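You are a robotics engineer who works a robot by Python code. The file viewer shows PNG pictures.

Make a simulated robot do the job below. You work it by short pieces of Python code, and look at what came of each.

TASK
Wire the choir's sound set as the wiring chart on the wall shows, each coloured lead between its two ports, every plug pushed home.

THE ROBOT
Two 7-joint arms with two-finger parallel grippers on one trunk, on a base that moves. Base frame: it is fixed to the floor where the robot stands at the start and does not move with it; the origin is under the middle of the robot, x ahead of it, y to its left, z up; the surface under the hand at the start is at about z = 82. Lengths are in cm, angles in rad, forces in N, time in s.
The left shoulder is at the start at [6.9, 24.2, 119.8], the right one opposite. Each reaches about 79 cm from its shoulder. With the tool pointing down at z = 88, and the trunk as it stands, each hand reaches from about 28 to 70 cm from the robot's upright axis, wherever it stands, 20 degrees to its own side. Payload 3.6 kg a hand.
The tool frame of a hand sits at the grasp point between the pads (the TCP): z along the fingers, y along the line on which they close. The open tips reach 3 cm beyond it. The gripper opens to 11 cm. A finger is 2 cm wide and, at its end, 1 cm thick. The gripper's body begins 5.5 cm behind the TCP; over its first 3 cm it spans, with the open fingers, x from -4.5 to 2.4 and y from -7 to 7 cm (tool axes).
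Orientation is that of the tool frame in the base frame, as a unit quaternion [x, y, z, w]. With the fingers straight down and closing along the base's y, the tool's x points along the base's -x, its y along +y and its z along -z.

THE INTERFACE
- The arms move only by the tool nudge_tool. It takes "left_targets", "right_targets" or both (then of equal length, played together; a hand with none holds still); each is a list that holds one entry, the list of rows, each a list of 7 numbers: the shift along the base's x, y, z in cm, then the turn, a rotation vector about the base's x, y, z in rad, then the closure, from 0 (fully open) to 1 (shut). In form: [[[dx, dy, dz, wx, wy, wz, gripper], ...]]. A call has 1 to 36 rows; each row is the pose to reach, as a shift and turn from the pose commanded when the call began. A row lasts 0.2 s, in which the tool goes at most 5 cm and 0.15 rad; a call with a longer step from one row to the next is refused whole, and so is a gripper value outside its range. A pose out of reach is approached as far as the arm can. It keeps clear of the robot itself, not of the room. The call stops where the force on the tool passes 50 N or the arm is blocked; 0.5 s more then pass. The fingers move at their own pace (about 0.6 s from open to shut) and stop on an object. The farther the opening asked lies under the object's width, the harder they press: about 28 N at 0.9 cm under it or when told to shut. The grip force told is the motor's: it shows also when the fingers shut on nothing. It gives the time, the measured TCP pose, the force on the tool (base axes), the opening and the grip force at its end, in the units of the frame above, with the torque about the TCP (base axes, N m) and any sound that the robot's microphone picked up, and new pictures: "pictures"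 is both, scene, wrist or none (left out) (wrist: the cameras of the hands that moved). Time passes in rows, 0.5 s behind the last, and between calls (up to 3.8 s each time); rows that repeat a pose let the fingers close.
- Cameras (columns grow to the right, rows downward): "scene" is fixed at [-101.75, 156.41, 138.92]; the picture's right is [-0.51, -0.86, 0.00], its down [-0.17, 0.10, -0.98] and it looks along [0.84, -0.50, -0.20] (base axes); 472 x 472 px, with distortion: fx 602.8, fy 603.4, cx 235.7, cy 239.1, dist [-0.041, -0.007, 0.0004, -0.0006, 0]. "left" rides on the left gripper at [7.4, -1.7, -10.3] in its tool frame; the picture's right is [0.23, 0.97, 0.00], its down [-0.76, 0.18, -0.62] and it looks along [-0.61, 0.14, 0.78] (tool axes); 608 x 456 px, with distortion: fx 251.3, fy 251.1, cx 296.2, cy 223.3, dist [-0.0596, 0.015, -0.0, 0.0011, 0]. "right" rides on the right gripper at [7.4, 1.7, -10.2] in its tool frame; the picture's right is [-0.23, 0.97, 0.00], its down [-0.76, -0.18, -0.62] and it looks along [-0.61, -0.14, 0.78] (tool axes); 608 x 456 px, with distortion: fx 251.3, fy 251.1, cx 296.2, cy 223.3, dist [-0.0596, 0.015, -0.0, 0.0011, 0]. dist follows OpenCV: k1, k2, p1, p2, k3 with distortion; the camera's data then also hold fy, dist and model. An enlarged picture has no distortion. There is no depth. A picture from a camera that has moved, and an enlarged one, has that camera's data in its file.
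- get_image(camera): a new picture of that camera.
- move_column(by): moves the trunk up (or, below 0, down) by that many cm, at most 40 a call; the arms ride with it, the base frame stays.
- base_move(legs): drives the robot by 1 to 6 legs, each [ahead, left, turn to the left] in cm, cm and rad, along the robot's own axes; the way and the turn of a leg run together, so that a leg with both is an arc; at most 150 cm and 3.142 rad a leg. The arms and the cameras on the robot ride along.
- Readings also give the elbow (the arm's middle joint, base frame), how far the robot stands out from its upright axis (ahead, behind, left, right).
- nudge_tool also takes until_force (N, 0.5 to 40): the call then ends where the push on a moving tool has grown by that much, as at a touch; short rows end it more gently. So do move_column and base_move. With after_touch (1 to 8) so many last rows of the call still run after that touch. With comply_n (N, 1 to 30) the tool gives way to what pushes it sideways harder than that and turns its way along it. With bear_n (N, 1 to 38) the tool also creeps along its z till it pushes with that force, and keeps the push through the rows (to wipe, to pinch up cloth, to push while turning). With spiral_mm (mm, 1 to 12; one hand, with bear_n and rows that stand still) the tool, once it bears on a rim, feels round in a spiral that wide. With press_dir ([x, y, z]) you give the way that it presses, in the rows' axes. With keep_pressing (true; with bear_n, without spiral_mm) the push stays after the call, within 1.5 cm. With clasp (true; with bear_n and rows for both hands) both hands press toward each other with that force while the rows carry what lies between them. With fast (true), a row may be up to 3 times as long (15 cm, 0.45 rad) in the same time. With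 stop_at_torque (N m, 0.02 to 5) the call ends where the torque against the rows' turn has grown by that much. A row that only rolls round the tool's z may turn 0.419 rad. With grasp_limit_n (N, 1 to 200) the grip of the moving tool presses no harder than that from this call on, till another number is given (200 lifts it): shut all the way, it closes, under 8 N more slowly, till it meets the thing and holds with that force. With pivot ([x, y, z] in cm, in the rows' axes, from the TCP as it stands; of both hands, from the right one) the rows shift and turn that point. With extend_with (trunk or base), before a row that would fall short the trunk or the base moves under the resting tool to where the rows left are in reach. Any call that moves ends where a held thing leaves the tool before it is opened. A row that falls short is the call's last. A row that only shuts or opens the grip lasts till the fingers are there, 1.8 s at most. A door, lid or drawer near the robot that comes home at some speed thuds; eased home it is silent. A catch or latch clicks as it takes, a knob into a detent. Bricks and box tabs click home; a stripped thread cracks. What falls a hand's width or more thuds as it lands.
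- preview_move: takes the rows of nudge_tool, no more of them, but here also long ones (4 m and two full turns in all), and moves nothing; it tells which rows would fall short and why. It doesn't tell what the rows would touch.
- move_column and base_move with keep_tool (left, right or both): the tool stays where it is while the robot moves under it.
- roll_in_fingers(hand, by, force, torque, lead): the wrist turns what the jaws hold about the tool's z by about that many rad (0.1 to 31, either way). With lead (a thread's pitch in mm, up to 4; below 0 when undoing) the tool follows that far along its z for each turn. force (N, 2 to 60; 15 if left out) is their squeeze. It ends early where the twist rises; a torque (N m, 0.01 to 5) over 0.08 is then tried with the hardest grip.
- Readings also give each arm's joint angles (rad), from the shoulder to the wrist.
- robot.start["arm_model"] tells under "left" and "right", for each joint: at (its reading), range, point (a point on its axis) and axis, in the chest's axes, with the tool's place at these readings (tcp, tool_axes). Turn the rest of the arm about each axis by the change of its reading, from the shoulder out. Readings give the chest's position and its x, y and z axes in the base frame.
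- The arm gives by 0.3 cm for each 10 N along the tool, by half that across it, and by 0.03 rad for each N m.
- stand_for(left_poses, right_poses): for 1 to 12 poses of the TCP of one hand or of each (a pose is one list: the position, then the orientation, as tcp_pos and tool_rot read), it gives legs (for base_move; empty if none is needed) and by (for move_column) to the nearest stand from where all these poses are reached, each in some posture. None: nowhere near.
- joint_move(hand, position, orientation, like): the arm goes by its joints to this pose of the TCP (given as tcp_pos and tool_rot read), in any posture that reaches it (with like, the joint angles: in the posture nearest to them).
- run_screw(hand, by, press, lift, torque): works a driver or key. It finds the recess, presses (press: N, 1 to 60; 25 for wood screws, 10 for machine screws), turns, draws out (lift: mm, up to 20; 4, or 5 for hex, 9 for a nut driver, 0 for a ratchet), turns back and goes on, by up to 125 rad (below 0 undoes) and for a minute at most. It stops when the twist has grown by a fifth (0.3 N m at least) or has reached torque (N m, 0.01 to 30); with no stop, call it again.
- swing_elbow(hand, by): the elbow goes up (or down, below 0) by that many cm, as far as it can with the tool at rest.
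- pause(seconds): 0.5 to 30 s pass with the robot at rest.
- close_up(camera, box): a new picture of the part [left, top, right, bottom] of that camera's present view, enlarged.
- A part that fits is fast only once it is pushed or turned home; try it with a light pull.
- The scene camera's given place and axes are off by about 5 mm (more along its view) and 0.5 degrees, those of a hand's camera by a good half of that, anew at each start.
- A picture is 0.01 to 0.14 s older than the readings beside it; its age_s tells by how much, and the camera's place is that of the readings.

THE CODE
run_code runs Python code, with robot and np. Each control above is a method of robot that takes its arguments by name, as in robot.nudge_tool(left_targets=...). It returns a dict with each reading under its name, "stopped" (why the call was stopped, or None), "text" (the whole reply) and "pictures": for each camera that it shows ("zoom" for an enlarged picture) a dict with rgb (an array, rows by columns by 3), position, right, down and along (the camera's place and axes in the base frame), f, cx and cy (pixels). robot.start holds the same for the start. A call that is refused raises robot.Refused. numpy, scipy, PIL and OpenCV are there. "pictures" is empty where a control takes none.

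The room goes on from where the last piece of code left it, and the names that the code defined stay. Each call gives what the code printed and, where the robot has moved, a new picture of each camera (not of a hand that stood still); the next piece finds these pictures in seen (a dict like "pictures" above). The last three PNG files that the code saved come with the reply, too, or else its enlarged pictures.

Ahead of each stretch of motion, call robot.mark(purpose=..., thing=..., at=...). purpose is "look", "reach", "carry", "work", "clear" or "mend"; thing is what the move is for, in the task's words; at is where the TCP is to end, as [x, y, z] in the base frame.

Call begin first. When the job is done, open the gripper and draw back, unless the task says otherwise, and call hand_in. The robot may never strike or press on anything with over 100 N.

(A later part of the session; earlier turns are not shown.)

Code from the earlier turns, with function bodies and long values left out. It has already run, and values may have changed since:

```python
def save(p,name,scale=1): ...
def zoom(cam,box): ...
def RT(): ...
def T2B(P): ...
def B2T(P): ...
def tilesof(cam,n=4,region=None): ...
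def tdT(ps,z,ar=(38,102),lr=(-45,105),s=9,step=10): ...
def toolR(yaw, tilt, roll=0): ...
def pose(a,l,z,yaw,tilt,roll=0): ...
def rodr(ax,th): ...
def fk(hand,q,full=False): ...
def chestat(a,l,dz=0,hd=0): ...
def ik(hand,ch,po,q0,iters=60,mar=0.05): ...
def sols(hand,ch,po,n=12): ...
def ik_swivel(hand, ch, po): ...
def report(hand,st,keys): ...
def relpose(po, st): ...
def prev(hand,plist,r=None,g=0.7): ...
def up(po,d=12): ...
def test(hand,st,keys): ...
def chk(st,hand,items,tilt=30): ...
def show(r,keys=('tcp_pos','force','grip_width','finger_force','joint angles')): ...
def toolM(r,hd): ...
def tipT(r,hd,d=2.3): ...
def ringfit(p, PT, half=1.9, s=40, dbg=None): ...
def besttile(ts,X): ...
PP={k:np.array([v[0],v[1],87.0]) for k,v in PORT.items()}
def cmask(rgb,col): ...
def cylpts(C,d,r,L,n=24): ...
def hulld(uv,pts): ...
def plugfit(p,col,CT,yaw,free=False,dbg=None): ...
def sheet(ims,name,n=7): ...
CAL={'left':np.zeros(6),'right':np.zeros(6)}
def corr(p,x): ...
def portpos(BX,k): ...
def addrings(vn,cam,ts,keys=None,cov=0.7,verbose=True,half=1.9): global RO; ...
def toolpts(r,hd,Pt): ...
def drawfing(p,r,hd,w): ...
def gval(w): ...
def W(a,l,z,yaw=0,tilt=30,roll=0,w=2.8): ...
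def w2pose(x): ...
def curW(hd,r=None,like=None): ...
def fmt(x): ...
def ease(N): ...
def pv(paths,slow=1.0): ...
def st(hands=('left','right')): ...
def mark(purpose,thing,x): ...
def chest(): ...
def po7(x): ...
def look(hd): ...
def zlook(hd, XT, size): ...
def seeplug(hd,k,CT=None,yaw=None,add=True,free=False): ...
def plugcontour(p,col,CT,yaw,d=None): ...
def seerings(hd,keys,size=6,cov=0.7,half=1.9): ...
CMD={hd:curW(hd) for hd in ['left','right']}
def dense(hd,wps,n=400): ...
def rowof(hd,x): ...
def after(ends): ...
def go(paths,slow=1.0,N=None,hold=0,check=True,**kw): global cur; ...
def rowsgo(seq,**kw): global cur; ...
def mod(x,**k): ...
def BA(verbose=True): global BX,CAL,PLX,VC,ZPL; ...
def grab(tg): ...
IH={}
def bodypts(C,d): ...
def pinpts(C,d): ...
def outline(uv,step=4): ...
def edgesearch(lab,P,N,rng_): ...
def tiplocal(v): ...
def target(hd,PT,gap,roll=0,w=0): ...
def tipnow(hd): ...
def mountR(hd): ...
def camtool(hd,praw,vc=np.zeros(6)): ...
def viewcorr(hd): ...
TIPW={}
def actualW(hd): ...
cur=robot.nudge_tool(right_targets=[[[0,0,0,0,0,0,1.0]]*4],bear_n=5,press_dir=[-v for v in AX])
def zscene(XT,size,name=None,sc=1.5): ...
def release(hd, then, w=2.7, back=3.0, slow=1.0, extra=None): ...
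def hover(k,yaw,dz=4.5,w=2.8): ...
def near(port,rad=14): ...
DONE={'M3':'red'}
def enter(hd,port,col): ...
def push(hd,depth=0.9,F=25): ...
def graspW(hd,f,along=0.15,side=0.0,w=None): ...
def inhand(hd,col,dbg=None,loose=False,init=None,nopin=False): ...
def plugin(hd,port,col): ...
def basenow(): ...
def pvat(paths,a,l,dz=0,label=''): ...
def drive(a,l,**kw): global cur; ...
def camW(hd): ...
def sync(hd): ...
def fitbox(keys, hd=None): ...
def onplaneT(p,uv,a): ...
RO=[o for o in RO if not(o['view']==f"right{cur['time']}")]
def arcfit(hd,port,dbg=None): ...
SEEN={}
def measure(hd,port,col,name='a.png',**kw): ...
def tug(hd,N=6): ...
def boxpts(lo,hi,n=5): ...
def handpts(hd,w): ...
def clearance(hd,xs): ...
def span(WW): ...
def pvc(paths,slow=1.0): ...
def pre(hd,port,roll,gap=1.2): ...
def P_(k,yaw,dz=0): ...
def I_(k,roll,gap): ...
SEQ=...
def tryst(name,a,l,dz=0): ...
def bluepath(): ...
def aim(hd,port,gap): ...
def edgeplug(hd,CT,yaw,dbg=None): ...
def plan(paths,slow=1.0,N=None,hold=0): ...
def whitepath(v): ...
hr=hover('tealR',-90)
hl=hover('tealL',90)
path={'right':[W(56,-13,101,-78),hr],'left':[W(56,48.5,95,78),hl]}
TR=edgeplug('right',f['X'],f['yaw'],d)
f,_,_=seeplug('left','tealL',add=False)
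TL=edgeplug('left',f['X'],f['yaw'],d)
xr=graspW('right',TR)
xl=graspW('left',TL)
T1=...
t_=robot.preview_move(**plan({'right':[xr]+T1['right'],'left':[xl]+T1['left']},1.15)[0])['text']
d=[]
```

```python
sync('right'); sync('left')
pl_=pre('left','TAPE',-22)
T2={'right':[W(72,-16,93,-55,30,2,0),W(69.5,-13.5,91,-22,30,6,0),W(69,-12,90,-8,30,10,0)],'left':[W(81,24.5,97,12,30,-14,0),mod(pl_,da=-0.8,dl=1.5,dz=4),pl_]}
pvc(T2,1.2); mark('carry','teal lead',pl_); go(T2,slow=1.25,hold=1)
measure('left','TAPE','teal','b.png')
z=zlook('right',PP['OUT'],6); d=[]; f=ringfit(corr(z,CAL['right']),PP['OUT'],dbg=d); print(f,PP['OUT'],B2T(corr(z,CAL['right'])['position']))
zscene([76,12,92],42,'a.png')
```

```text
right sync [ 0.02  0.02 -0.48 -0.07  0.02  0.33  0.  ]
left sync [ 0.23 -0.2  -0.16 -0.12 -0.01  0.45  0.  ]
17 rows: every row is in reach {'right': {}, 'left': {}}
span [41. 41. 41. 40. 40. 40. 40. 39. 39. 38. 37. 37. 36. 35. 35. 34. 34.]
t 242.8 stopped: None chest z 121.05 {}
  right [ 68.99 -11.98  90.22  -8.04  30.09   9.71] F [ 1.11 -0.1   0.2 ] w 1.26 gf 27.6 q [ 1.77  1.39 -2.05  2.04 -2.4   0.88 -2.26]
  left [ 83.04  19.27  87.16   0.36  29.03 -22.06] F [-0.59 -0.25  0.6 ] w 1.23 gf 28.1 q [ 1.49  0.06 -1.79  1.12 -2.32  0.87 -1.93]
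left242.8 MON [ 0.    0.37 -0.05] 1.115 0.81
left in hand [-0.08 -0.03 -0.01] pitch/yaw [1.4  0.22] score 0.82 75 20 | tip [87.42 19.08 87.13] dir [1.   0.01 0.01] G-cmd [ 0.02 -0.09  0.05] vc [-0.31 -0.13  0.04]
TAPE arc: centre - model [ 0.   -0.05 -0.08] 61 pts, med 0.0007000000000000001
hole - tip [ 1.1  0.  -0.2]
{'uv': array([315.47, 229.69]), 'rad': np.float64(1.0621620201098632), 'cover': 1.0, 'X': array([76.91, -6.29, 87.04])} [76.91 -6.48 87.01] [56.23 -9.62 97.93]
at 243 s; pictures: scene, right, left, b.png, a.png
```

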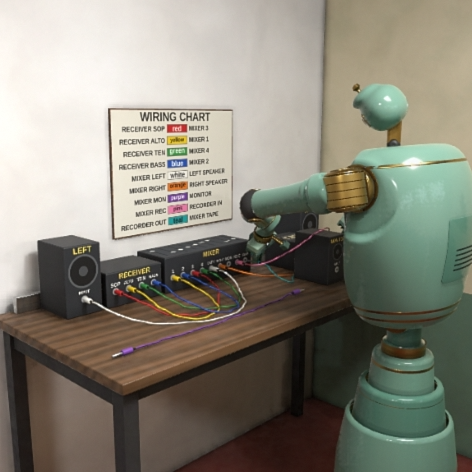

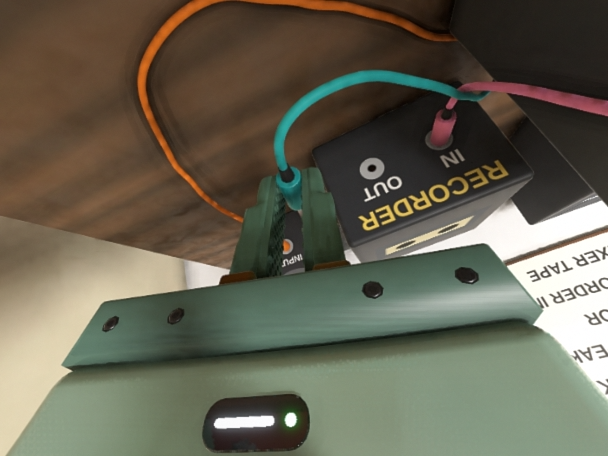

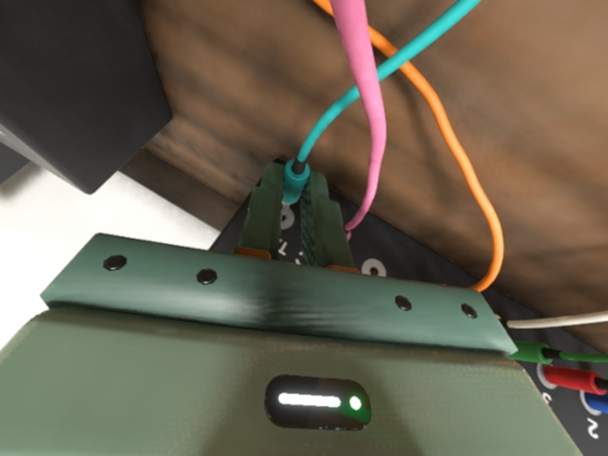

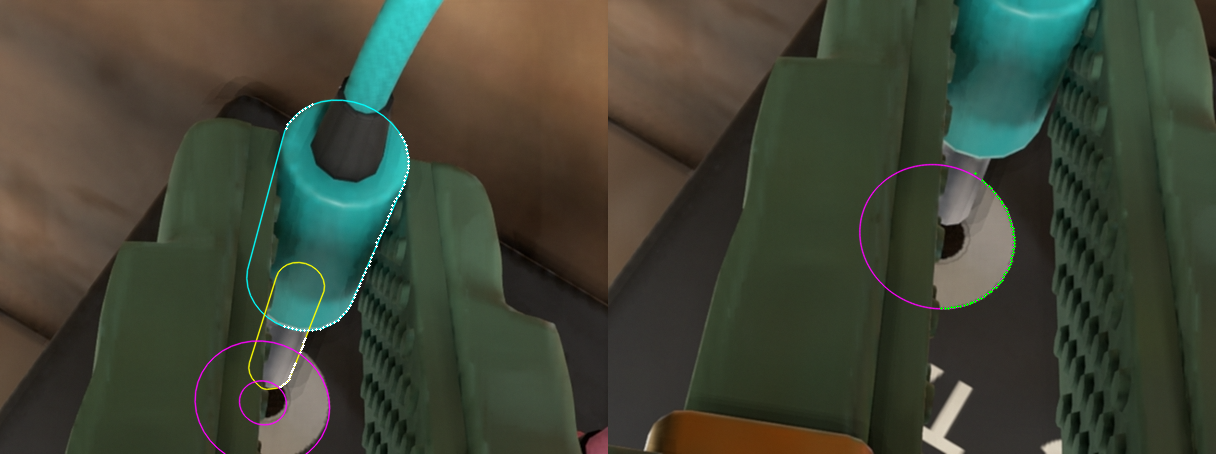

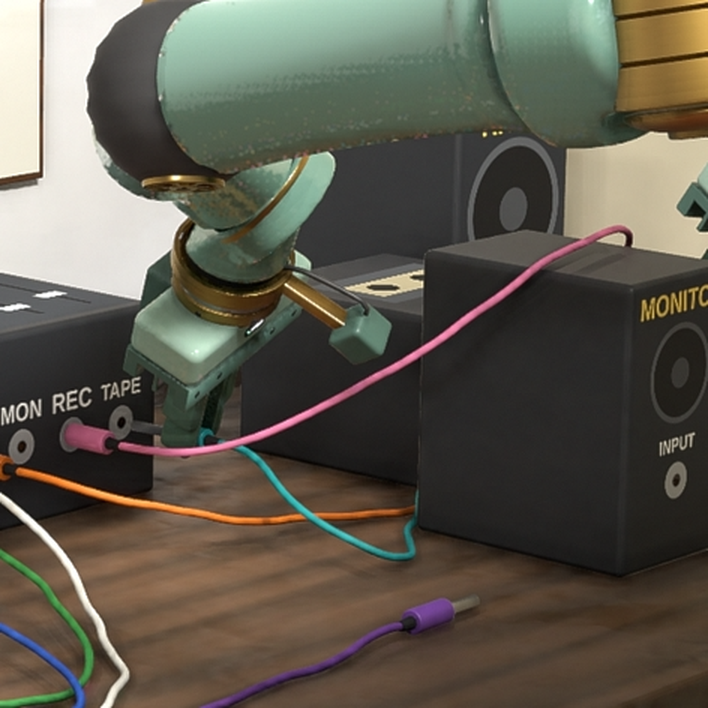

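```python
RO=[o for o in RO if not(o['view']==f"left{cur['time']}")]
d=[]; inhand('left','teal',d); SEEN['left']=arcfit('left','TAPE',d); print(SEEN['left']-TIPW['left'][0])
ok=plugin('left','TAPE','teal'); print(ok)
if ok:
    x=hover('purpleL',92); mark('clear','teal lead',x)
    release('left',[W(81,24,96,0,30,-18,2.6),W(74,50,102,25,30,-5),W(60,88,98,72),x],w=2.5)
    sync('right'); PP['OUT']=np.array([76.91,-6.38,87.02])
    x=pre('right','OUT',16); print(clearance('right',[x,mod(x,da=4.2)]))
    mark('carry','teal lead',x); go({'right':[x]},slow=1.5,hold=1)
    measure('right','OUT','teal','b.png')
    zscene([80,22,88],30,'a.png')
```

```text
left in hand [-0.08 -0.03 -0.01] pitch/yaw [1.37 0.23] score 0.83 76 20 | tip [87.36 19.42 87.11] dir [1.   0.01 0.01] G-cmd [-0.03  0.25  0.03] vc [0. 0. 0.]
TAPE arc: centre - model [ 0.    0.29 -0.13] 61 pts, med 0.0037
[ 1.15  0.   -0.23]
t 244.4 stopped: None chest z 121.04 {}
  left [ 84.86  19.15  87.16  -0.09  28.36 -22.42] F [-0.67  1.74  0.  ] w 1.23 gf 28.4 q [ 1.48  0.02 -1.77  0.98 -2.2   0.84 -2.09]
t 246.9 stopped: stopped in row 9 (left hand): the force on the tool changed by as much as was asked; the commanded pose now lies on the row's line, as far along as the tool got chest z 121.12 {'heard': 'snap'}
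  left [ 87.02  19.08  87.13  -0.02  27.36 -22.25] F [-6.46  2.91  1.5 ] w 1.23 gf 27.8 q [ 1.45 -0.06 -1.72  0.77 -2.05  0.83 -2.31]
t 247.5 stopped: None chest z 121.03 {}
  left [ 86.99  19.21  86.98  -0.26  28.62 -22.42] F [ 5.37 -0.85 -3.1 ] w 1.23 gf 28.2 q [ 1.46 -0.04 -1.74  0.82 -2.1   0.81 -2.23]
pull 5.4 moved -0.03
True
t 253.8 stopped: None chest z 120.73 {}
  left [57.16 95.92 87.35 91.83 31.06  0.31] F [-0.84  0.33 -0.1 ] w 2.76 gf 0.0 q [ 1.95  1.46 -2.33  1.46 -2.46  1.35 -1.67]
right sync [-0.14  0.13  0.29 -0.06  0.12 -0.23  0.  ]
{'recorder': (0.52, 1)}
t 255.1 stopped: None chest z 120.73 {}
  right [71.29 -6.6  87.16  0.02 29.14 16.03] F [-0.32 -0.43 -0.1 ] w 1.26 gf 28.2 q [ 1.67  1.24 -2.04  1.92 -2.21  0.66 -2.31]
right in hand [ 0.08 -0.06  0.19] pitch/yaw [ 0.91 -0.  ] score 0.77 60 0 | tip [75.79 -6.65 87.32] dir [ 1. -0.  0.] G-cmd [ 0.07 -0.25  0.2 ] vc [0. 0. 0.]
OUT arc: centre - model [0.   0.07 0.08] 34 pts, med 0.0001
hole - tip [ 1.12  0.34 -0.22]
at 255 s; pictures: scene, right, left, b.png, a.png
```

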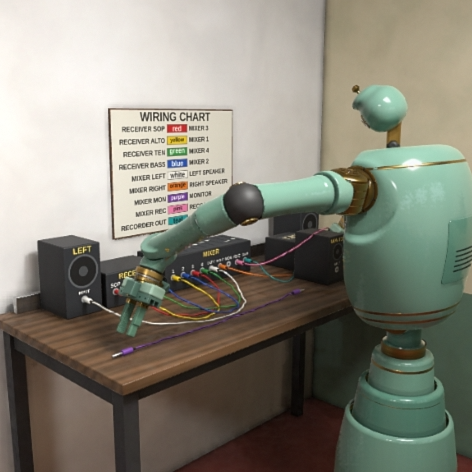

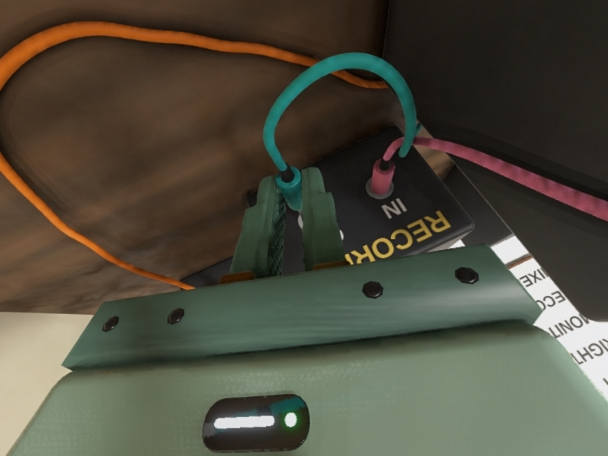

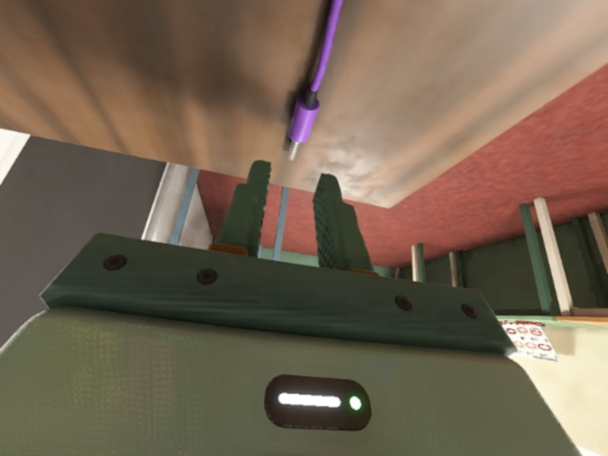

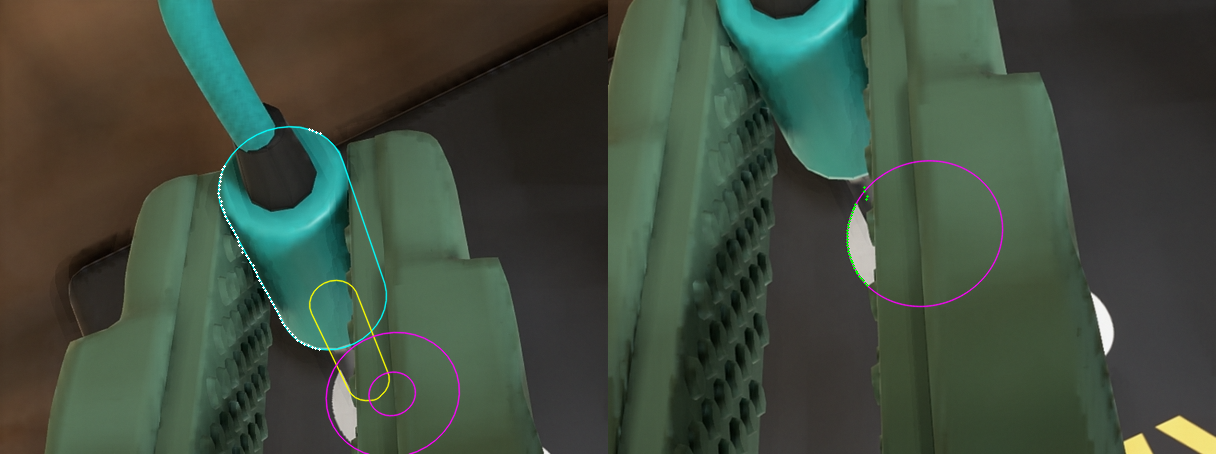

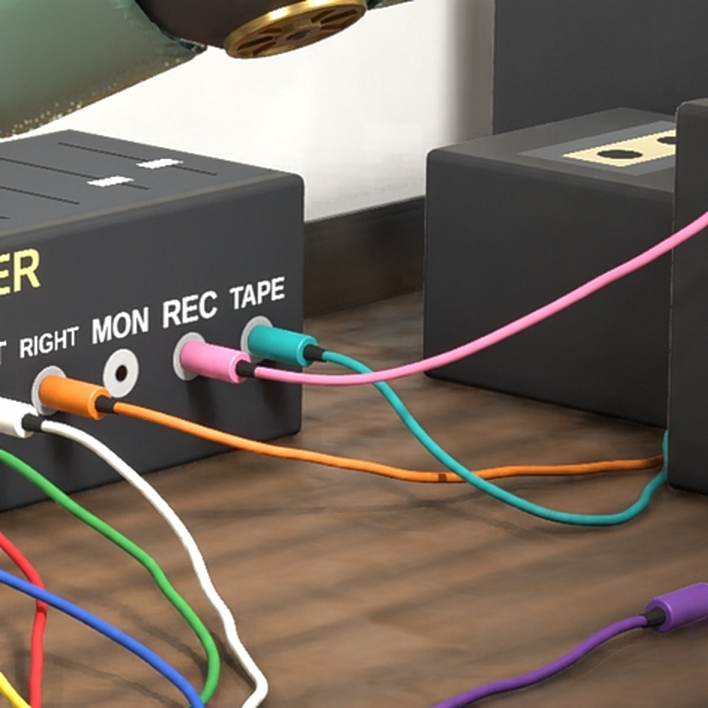

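```python
Xo=SEEN['right'].copy(); PP['IN']=np.array([76.95,-0.35,87.02]); d=[]; Xi=arcfit('right','IN',d); sheet(d,'a.png',1); print(Xo,Xi)
```

```text
IN arc: centre - model [0.   0.06 0.04] 110 pts, med 0.006999999999999999
[76.91 -6.31 87.1 ] [76.95 -0.29 87.06]
at 255 s; pictures: a.png
```

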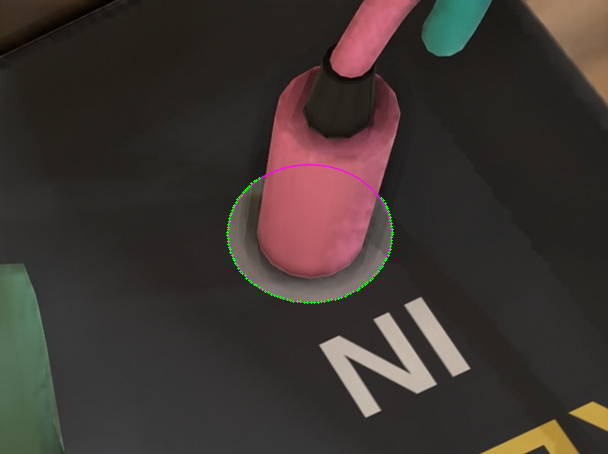

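```python
SEEN['right']=np.array([76.91,-6.32,87.08])
ok=plugin('right','OUT','teal'); print(ok)
if ok:
    save(zlook('right',PP['OUT']+[-1.5,3,0],16),'b.png')
    x=hover('purpleR',-88); mark('clear','teal lead',x)
    release('right',[W(71,-8,98,-4,30,12),W(67,4,108,-40),W(60,24,103,-76),x])
    sync('right'); sync('left')
    d=[]; f,_,_=seeplug('right','purpleR',add=False); UR=edgeplug('right',f['X'],f['yaw'],d); f,_,_=seeplug('left','purpleL',add=False); UL=edgeplug('left',f['X'],f['yaw'],d); sheet(d,'a.png',2)
```

```text
t 257.0 stopped: None chest z 120.72 {}
  right [73.22 -6.19 86.95 -0.01 29.12 15.92] F [-0.53  0.35  0.6 ] w 1.26 gf 28.1 q [ 1.66  1.18 -2.03  1.84 -2.16  0.65 -2.34]
t 259.0 stopped: None chest z 120.83 {'heard': 'snap'}
  right [75.4  -6.24 86.79 -0.25 28.38 15.94] F [-16.55  -0.24   2.4 ] w 1.26 gf 27.8 q [ 1.66  1.11 -2.02  1.73 -2.03  0.65 -2.44]
t 259.7 stopped: None chest z 120.81 {}
  right [75.4  -6.23 86.77 -0.01 29.12 15.92] F [ 0.88 -0.97  0.6 ] w 1.26 gf 27.8 q [ 1.66  1.12 -2.01  1.76 -2.08  0.64 -2.4 ]
pull 0.9 moved -0.01
False
at 260 s; pictures: scene, right
```

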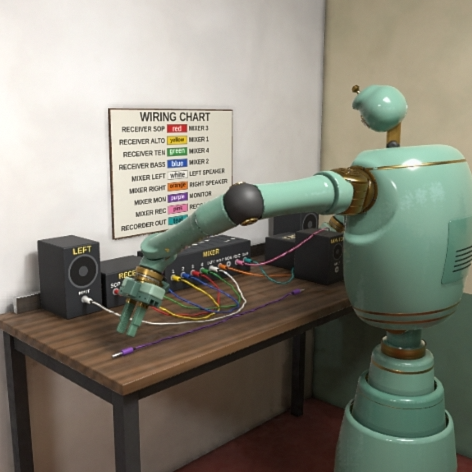

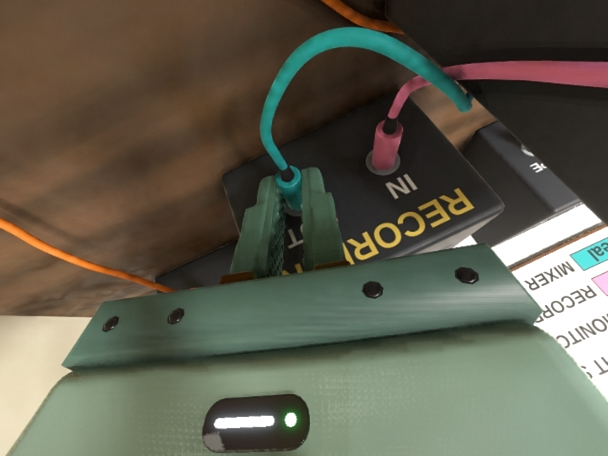

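```python
a0=curW('right')[0]; x0=mod(CMD['right'],da=-0.27); rowsgo({'right':[x0,x0]}); F=B2T(cur['right_force'])[0]; mv=curW('right')[0]-a0; print(F,mv)
save(zlook('right',PP['OUT']+[-1.5,3,0],14),'b.png')
if F>2.5 and mv>-0.35:
    DONE['OUT']='teal'
    x=hover('purpleR',-88); mark('clear','teal lead',x)
    release('right',[W(71,-8,98,-4,30,12),W(67,4,108,-40),W(60,24,103,-76),x])
    sync('right'); sync('left')
    d=[]; f,_,_=seeplug('right','purpleR',add=False); UR=edgeplug('right',f['X'],f['yaw'],d); f,_,_=seeplug('left','purpleL',add=False); UL=edgeplug('left',f['X'],f['yaw'],d); sheet(d,'a.png',2)
```

```text
t 260.2 stopped: None chest z 120.85 {}
  right [75.4  -6.23 86.77 -0.2  29.35 15.95] F [ 7.36 -0.77 -1.9 ] w 1.26 gf 28.2 q [ 1.66  1.13 -2.01  1.76 -2.09  0.64 -2.39]
7.357944006977523 0.002852250672788159
t 265.7 stopped: None chest z 120.76 {}
  right [ 58.55  27.18  86.99 -87.67  30.13   0.06] F [ 0.13 -0.66 -0.5 ] w 2.73 gf 0.1 q [ 1.55 -0.19 -1.89  1.38 -2.46  2.23 -0.79]
right sync [-0.18  0.14 -0.33  0.33  0.13  0.03  0.  ]
left sync [ 0.12  0.34  0.05 -0.3   1.14  0.28  0.  ]
purpleR seen [58.73 27.25 82.76] yaw -88.7 rms 0.022 [] expected [58.75 27.07 82.76]
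edge fit [58.73 27.19] -88.7
purpleL seen [57.24 95.64 82.76] yaw 91.5 rms 0.015 [] expected [57.12 95.74 82.76]
edge fit [57.25 95.69] 91.3
at 266 s; pictures: scene, right, b.png, a.png
```

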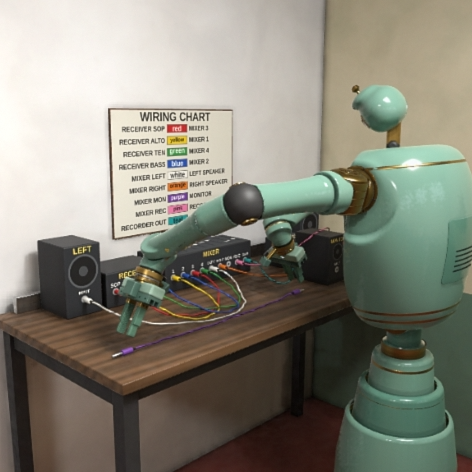

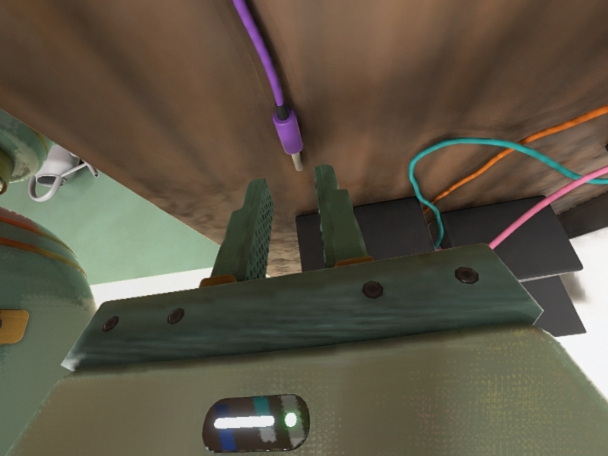

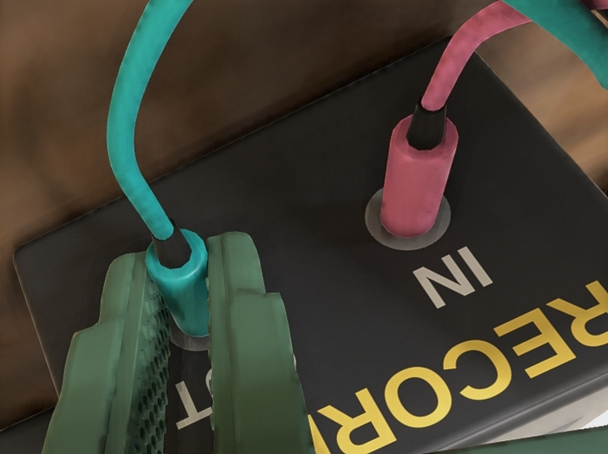

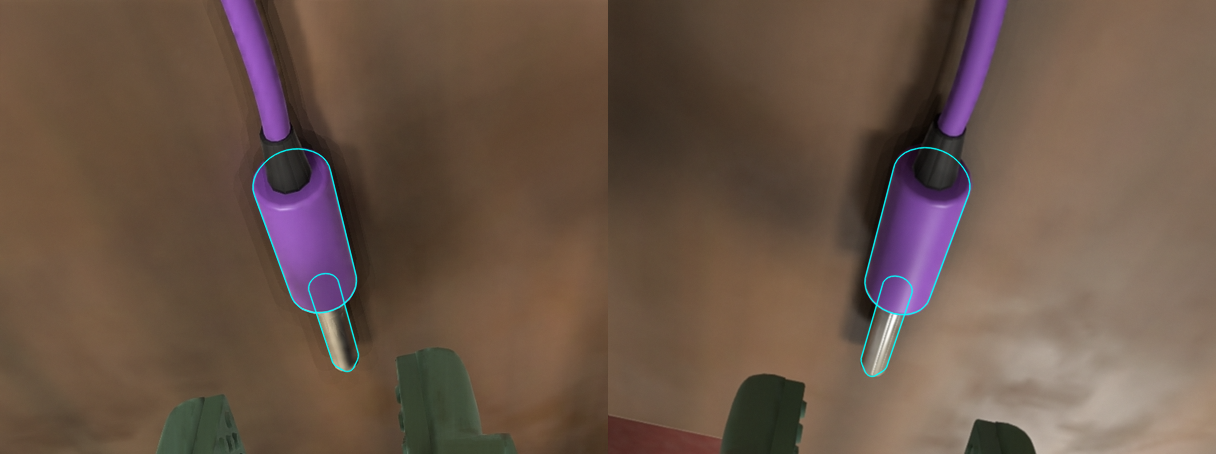

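```python
xr=graspW('right',UR); xl=graspW('left',UL)
mark('reach','purple lead',xr); grab({'right':xr,'left':xl})
d=[]; inhand('right','purple',d); inhand('left','purple',d); sheet(d,'c.png',2)
assert all(1.15<cur[k+'_grip_width']<1.36 and abs(IH[k][0])<0.6 for k in IH)
pl_=pre('left','MON',-10)
path={'right':[mod(xr,z=86,da=-0.5,w=0),W(57,24,93,-84,w=0),W(55,20,96,-75,w=0),W(54,19,95,-68,w=0),W(54,18.5,94,-65,w=0),W(54,18,93,-62,w=0)],
      'left':[mod(xl,z=86,da=-0.5,dl=-0.5,w=0),W(57,88,97,78,w=0),W(66,64,107,50,w=0),W(76,37,102,15,30,-6,0),mod(pl_,da=-2,dz=3),pl_]}
pvc(path,1.15)
pm=pre('right','MONI',0)
for dz in (8,12,15): pvat({'right':[path['right'][-1]+[0,0,dz,0,0,0,0],path['right'][-1],W(50,11,90,-25,w=0),pm,mod(pm,da=5.2)]},*basenow()[:2],dz)
```

```text
t 267.1 stopped: None chest z 120.61 {}
  right [ 58.79  27.24  83.01 -88.88  30.02   0.31] F [-0.05 -0.19 -0.3 ] w 1.24 gf 28.2 q [ 1.47 -0.21 -1.93  1.29 -2.49  2.17 -0.77]
  left [56.95 95.42 82.57 91.56 30.2  -0.26] F [0.97 0.15 0.2 ] w 1.23 gf 28.2 q [ 1.76  1.4  -2.29  1.41 -2.4   1.18 -1.53]
right in hand [ 0.12 -0.04 -0.18] pitch/yaw [0.09 0.04] score 0.92 66 0 | tip [58.98 22.61 82.85] dir [ 0.02 -1.   -0.  ] G-cmd [ 0.18 -0.1   0.32] vc [0. 0. 0.]
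left in hand [ 0.05 -0.05  0.16] pitch/yaw [ 0.49 -0.2 ] score 0.56 65 20 | tip [57.06 99.94 82.85] dir [-0.02  1.    0.01] G-cmd [-0.01 -0.14 -0.08] vc [0. 0. 0.]
26 rows: every row is in reach {'right': {}, 'left': {}}
span [63. 63. 62. 61. 60. 58. 56. 54. 51. 49. 46. 44. 41. 38. 36. 33. 31. 29. 27. 26. 25. 25. 25. 27. 28. 29.]
 (np.float64(19.957670919710726), np.float64(26.078433071420008), 8) right hand would fall short: row 3, 4, 5 (row 3: the arm would meet the robot's body; short by 0.8 cm and 0.052 rad; another posture of the arm reaches the last pose; with extend_with the robot looks for a place from which the rows are in reach)
 (np.float64(19.957670919710726), np.float64(26.078433071420008), 12) right hand would fall short: row 3, 4, 5 (row 3: joint 3, 5 at its end (1 is at the shoulder); short by 1.3 cm and 0.087 rad; another posture of the arm reaches the last pose; with extend_with the robot looks for a place from which the rows are in reach)
 (np.float64(19.957670919710726), np.float64(26.078433071420008), 15) right hand would fall short: row 3, 4, 5 (row 3: joint 3, 5 at its end (1 is at the shoulder); short by 2.0 cm and 0.14 rad; another posture of the arm reaches the last pose; with extend_with the robot looks for a place from which the rows are in reach)
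at 267 s; pictures: scene, right, left, c.png
```

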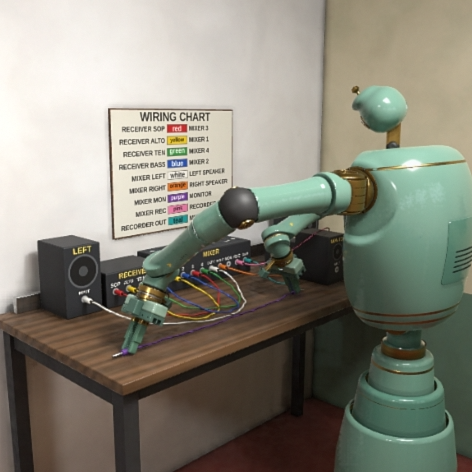

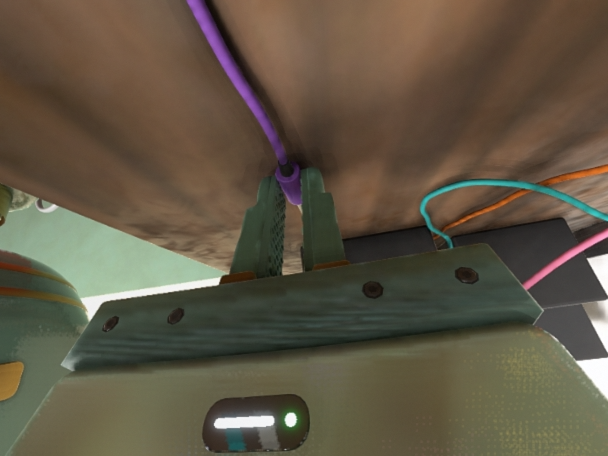

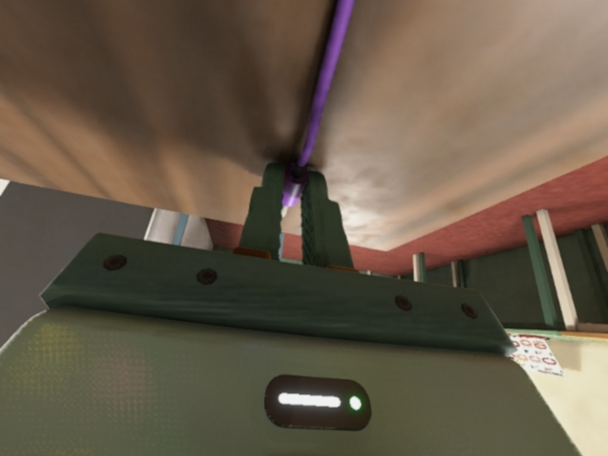

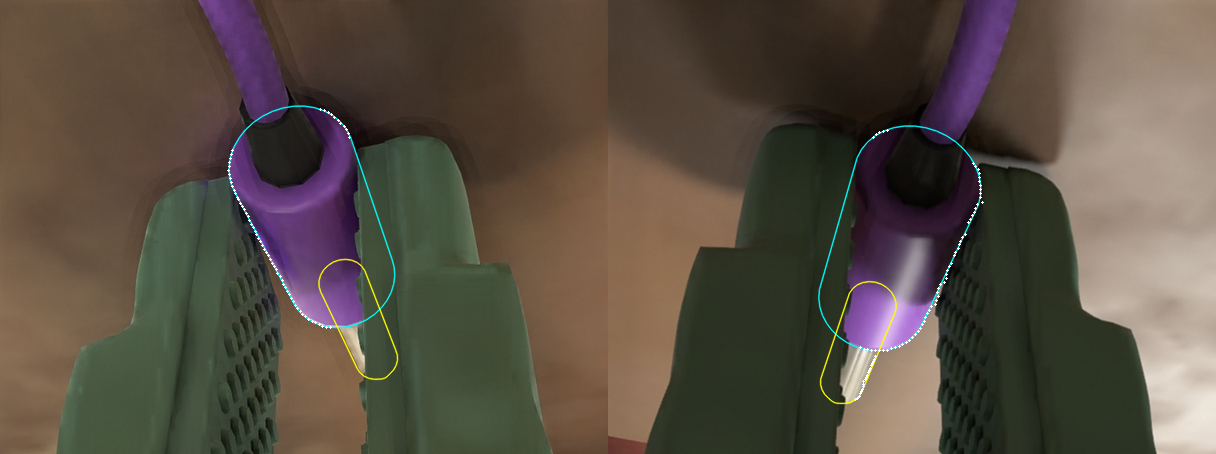

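```python
wait=W(59,19,93,-62,w=0)
for a,l in [(10,26),(8,26),(10,30)]:
    b=basenow(); sh=np.array([b[0]-a,b[1]-l,0,0,0,0,0])
    o={'right_targets':[[rowof('right',x) for x in [wait,W(49,11,90,-25,w=0)+sh,pm+sh,mod(pm,da=5.2)+sh]]]}; print((a,l),robot.preview_move(**o)['text'][:200])
path['right']=[mod(xr,z=86,da=-0.3,w=0),W(58,24,93,-84,w=0),W(58,21,96,-75,w=0),W(58.5,20,95,-68,w=0),W(59,19.5,94,-65,w=0),wait]
pvc({'right':path['right']+[wait],'left':path['left']+[mod(pl_,da=5.2)]},1.15)
mark('carry','purple lead',pl_); go(path,slow=1.15,hold=1)
measure('left','MON','purple','b.png'); zscene([72,25,88],45,'a.png')
```

```text
(10, 26) right hand would fall short: row 3 (row 3: joint 3, 5 at its end (1 is at the shoulder); short by 1.3 cm and 0.087 rad; another posture of the arm reaches the last pose; with extend_with the robot loo
(8, 26) every row is in reach
(10, 30) right hand would fall short: row 3 (row 3: joint 3, 5 at its end (1 is at the shoulder); short by 2.6 cm and 0.192 rad; another posture of the arm reaches the last pose; with extend_with the robot loo
27 rows: every row is in reach {'right': {}, 'left': {'mixer': (-0.34, 26)}}
span [63. 63. 62. 61. 60. 58. 55. 53. 50. 48. 45. 42. 39. 36. 33. 30. 27. 25. 23. 22. 21. 20. 21. 23. 26. 28. 29.]
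t 272.8 stopped: None chest z 120.82 {}
  right [ 59.28  18.71  93.28 -62.57  29.8   -0.13] F [-0.25  0.59  0.6 ] w 1.24 gf 27.6 q [ 1.78  0.1  -1.92  1.93 -2.47  2.15 -0.96]
  left [ 82.76  27.42  86.72   0.45  29.46 -10.5 ] F [-0.54 -0.06 -1.1 ] w 1.23 gf 27.9 q [ 1.4   0.23 -1.6   1.29 -2.6   1.21 -2.18]
left in hand [ 0.12 -0.03  0.11] pitch/yaw [ 0.89 -0.03] score 0.74 66 21 | tip [87.44 27.49 86.85] dir [1.   0.01 0.01] G-cmd [ 0.02 -0.29 -0.24] vc [0. 0. 0.]
MON arc: centre - model [ 0.   -0.04 -0.04] 68 pts, med 0.0068000000000000005
hole - tip [1.11 0.22 0.12]
at 273 s; pictures: scene, right, left, b.png, a.png
```

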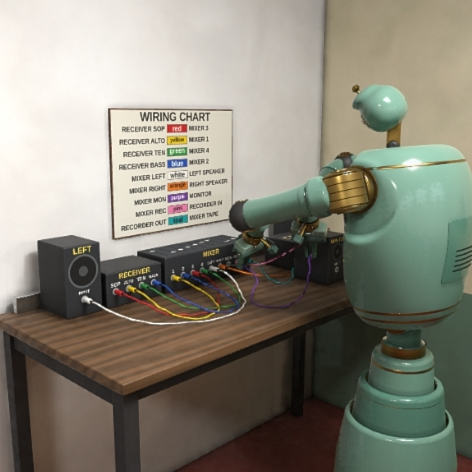

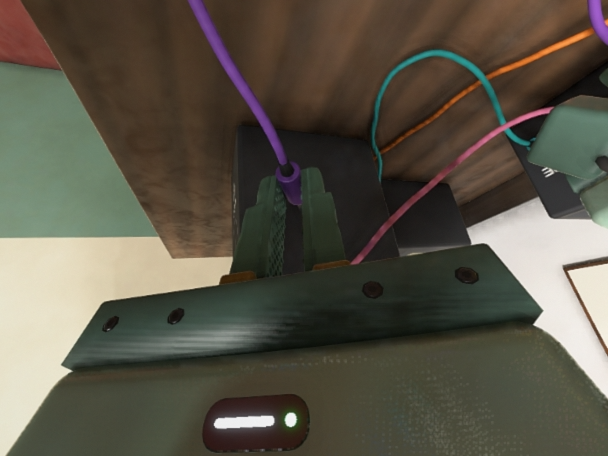

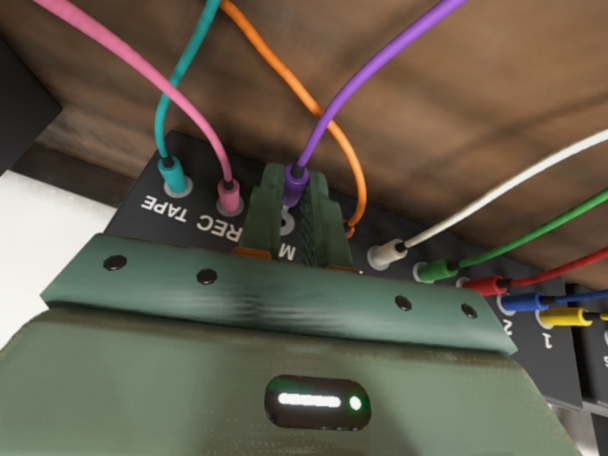

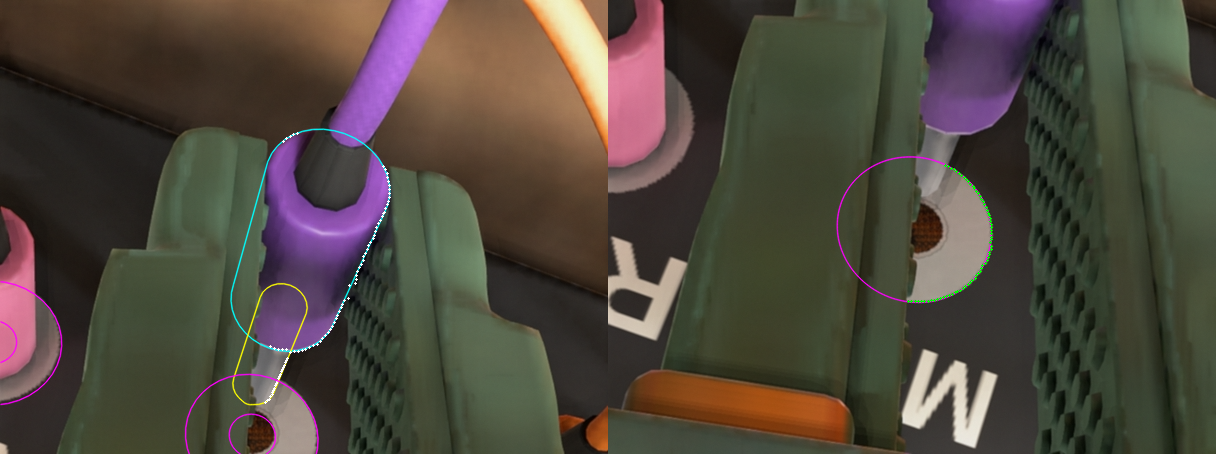

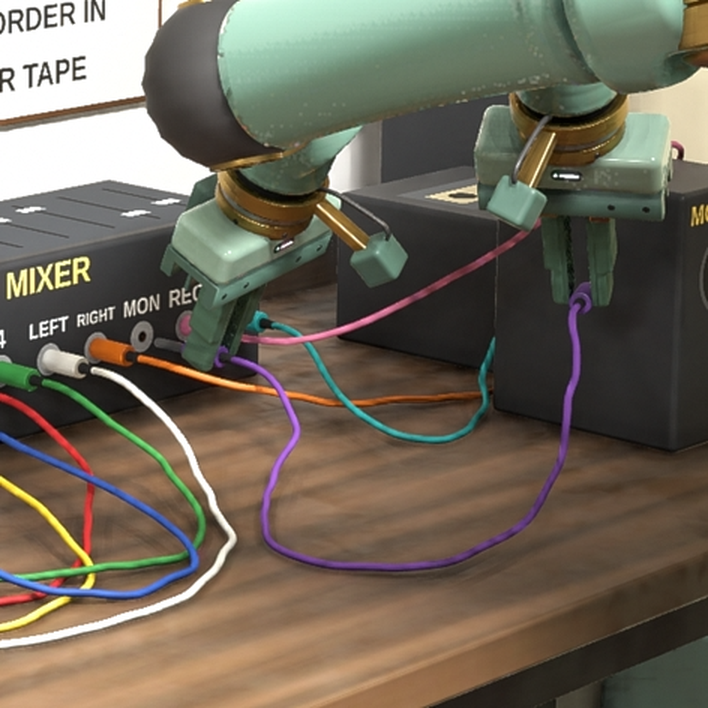

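```python
ok=plugin('left','MON','purple'); print(ok)
if ok:
    x=W(74,58,107,25); mark('clear','purple lead',x)
    release('left',[W(81,33,97,3,30,-8,2.6),x],w=2.5)
    sync('right'); inhand('right','purple'); pm=pre('right','MONI',0,1.3)
    for a,l in [(7,24),(6,22),(8,20),(5,26)]:
        b=basenow(); sh=np.array([b[0]-a,b[1]-l,0,0,0,0,0])
        o={'right_targets':[[rowof('right',x) for x in [W(48.5,10,89.5,-20,w=0)+sh,pm+sh,mod(pm,da=5.2)+sh]]]}; print((a,l),robot.preview_move(**o)['text'][:200])
    zscene([80,28,88],30,'a.png')
```

```text
t 274.4 stopped: None chest z 120.82 {}
  left [ 84.82  27.75  86.98  -0.02  29.05 -10.07] F [ 0.09  0.7  -0.5 ] w 1.23 gf 27.8 q [ 1.41  0.19 -1.59  1.17 -2.52  1.18 -2.27]
t 276.7 stopped: None chest z 120.91 {'heard': 'snap'}
  left [ 87.    27.72  87.03   0.05  27.61 -10.1 ] F [-24.2    2.89  -1.2 ] w 1.24 gf 28.0 q [ 1.42  0.11 -1.56  0.97 -2.42  1.14 -2.42]
t 277.4 stopped: None chest z 120.88 {}
  left [ 87.02  27.78  87.03  -0.3   29.67 -10.09] F [ 6.35 -1.43 -1.3 ] w 1.23 gf 28.6 q [ 1.4   0.15 -1.54  1.05 -2.51  1.15 -2.36]
pull 6.3 moved 0.02
True
t 281.6 stopped: None chest z 120.88 {}
  left [ 74.02  57.7  107.02  24.9   29.94  -0.48] F [ 0.22  0.04 -0.2 ] w 2.77 gf 0.0 q [ 1.93  1.01 -1.68  1.98 -2.51  1.82 -2.31]
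right sync [ 0.23 -0.25  0.3  -0.5  -0.21 -0.24  0.  ]
right in hand [ 0.12 -0.04 -0.18] pitch/yaw [0.37 0.01] score 0.81 68 0 | tip [61.33 14.58 93.15] dir [ 0.46 -0.89  0.  ] G-cmd [ 0.01 -0.07  0.02] vc [0. 0. 0.]
(7, 24) every row is in reach
(6, 22) every row is in reach
(8, 20) every row is in reach
(5, 26) every row is in reach
at 282 s; pictures: scene, left, a.png
```

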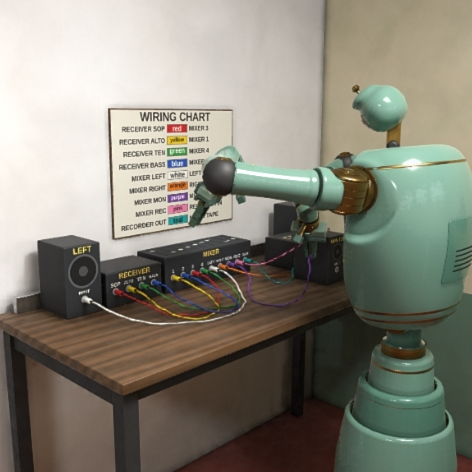

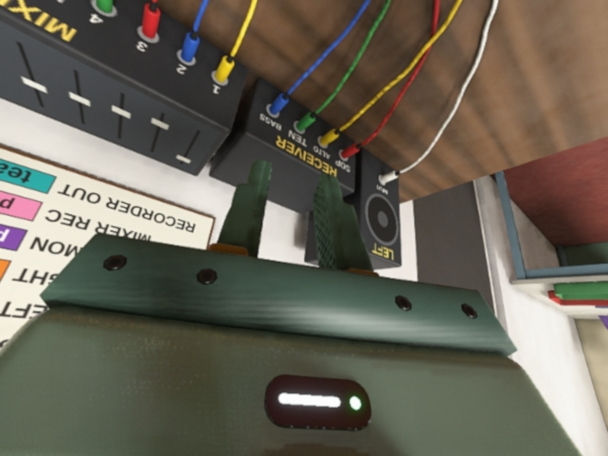

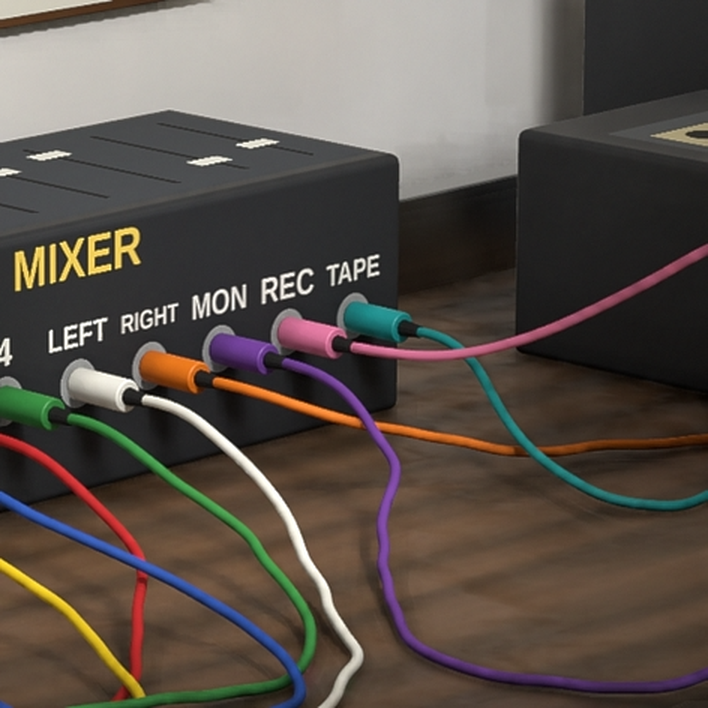

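```python
mark('carry','purple lead',pm)
drive(7.5,24); sync('right')
path={'right':[W(48,10,89.5,-20,w=0),pm]}; pvc(path,1.2); go(path,slow=1.2,hold=1)
measure('right','MONI','purple','b.png'); zscene([60,15,88],40,'a.png')
```

```text
base [ 7.52 23.74  0.  ] 0.269
t 283.2 stopped: None chest z 120.91 {}
  left [ 61.57  55.61 107.06  24.78  30.05  -0.49] F [-0.17  0.15  0.4 ] w 2.77 gf 0.0 q [ 1.93  1.01 -1.68  1.98 -2.51  1.82 -2.31]
  right [ 46.74  16.77  93.36 -62.56  29.9   -0.08] F [-0.22 -0.04  0.4 ] w 1.24 gf 28.0 q [ 1.78  0.1  -1.92  1.93 -2.47  2.15 -0.97]
right sync [-0.02  0.58  0.1   0.26  0.12  0.12  0.  ]
12 rows: every row is in reach {'right': {}}
t 286.1 stopped: None chest z 121.11 {}
  right [51.05  6.64 87.08 -0.19 29.46  0.07] F [ 0.74  0.42 -0.4 ] w 1.25 gf 27.8 q [ 1.96  0.54 -2.46  2.28 -2.87  1.25 -1.36]
right in hand [ 0.14 -0.04 -0.19] pitch/yaw [ 0.67 -0.04] score 0.83 68 0 | tip [55.68  6.61 86.91] dir [ 1. -0.  0.] G-cmd [ 0.32 -0.26 -0.19] vc [0. 0. 0.]
MONI arc: centre - model [0.   0.04 0.07] 34 pts, med 0.0002
hole - tip [0.96 0.35 0.15]
at 286 s; pictures: scene, right, left, b.png, a.png
```

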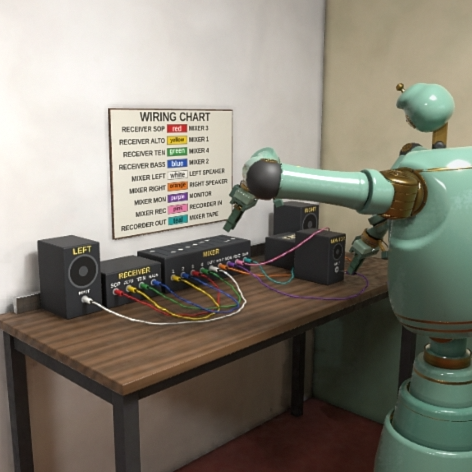

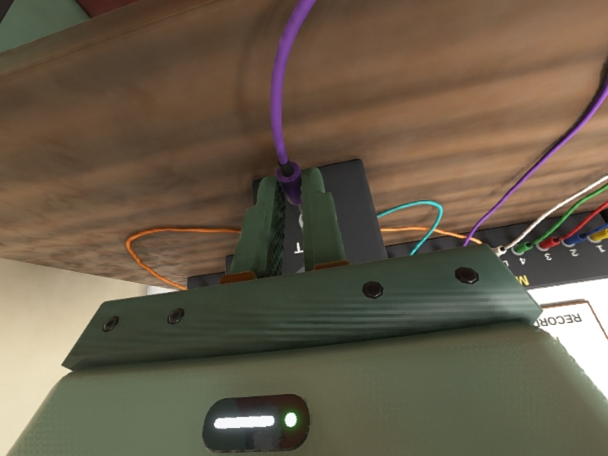

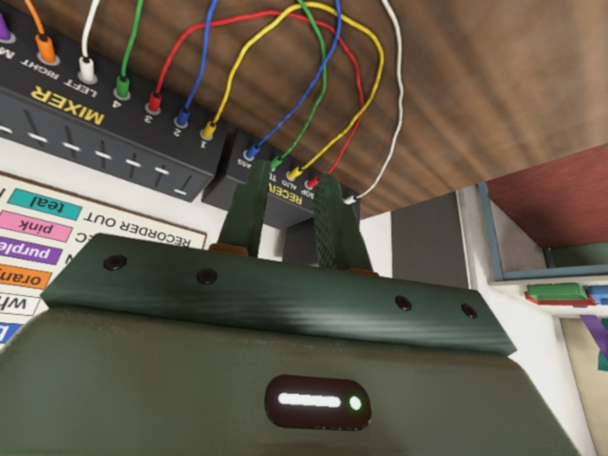

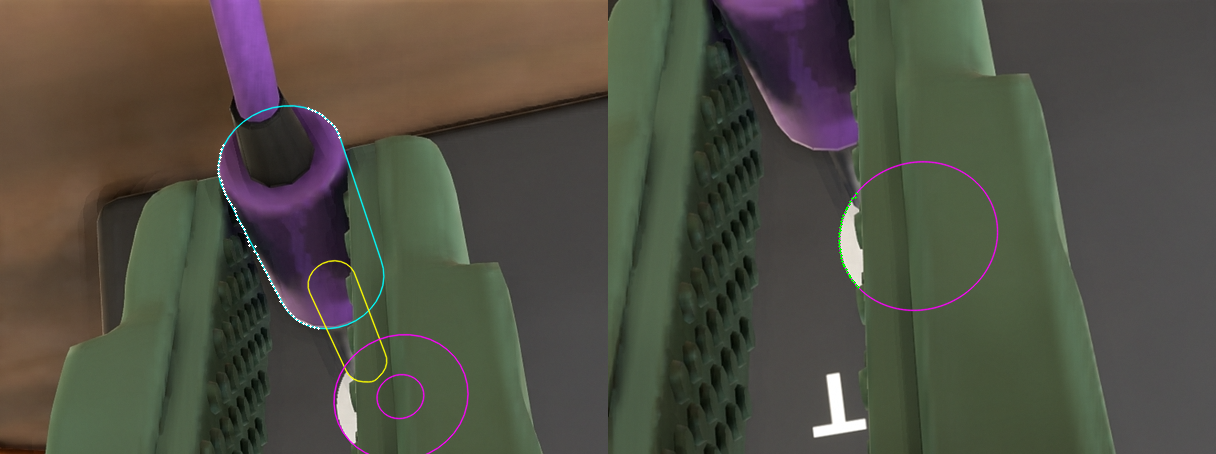

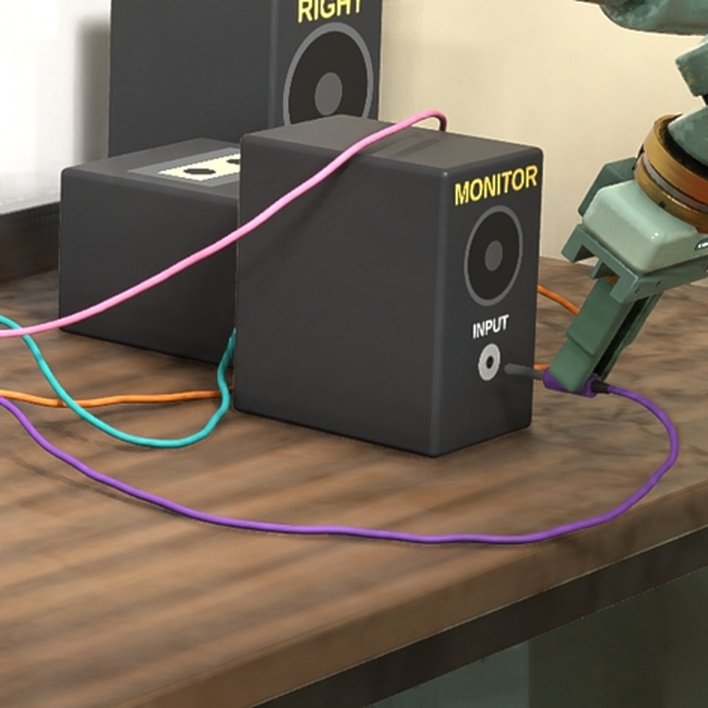

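```python
x=aim('right','MONI',0.5); mark('work','purple lead',mod(x,da=3.5)); rowsgo({'right':[x,x]})
measure('right','MONI','purple','b.png')
```

```text
t 286.9 stopped: None chest z 121.02 {}
  right [51.45  6.97 87.53  0.26 29.47 -0.05] F [ 0.8  -0.11  0.3 ] w 1.25 gf 27.7 q [ 1.96  0.55 -2.44  2.27 -2.84  1.25 -1.4 ]
right in hand [ 0.12 -0.04 -0.18] pitch/yaw [ 0.66 -0.07] score 0.87 68 0 | tip [56.08  7.01 87.37] dir [1. 0. 0.] G-cmd [ 0.28 -0.21  0.02] vc [0. 0. 0.]
MONI arc: centre - model [0.   0.02 0.09] 51 pts, med 0.0002
hole - tip [ 0.56 -0.07 -0.29]
at 287 s; pictures: scene, right, b.png
```

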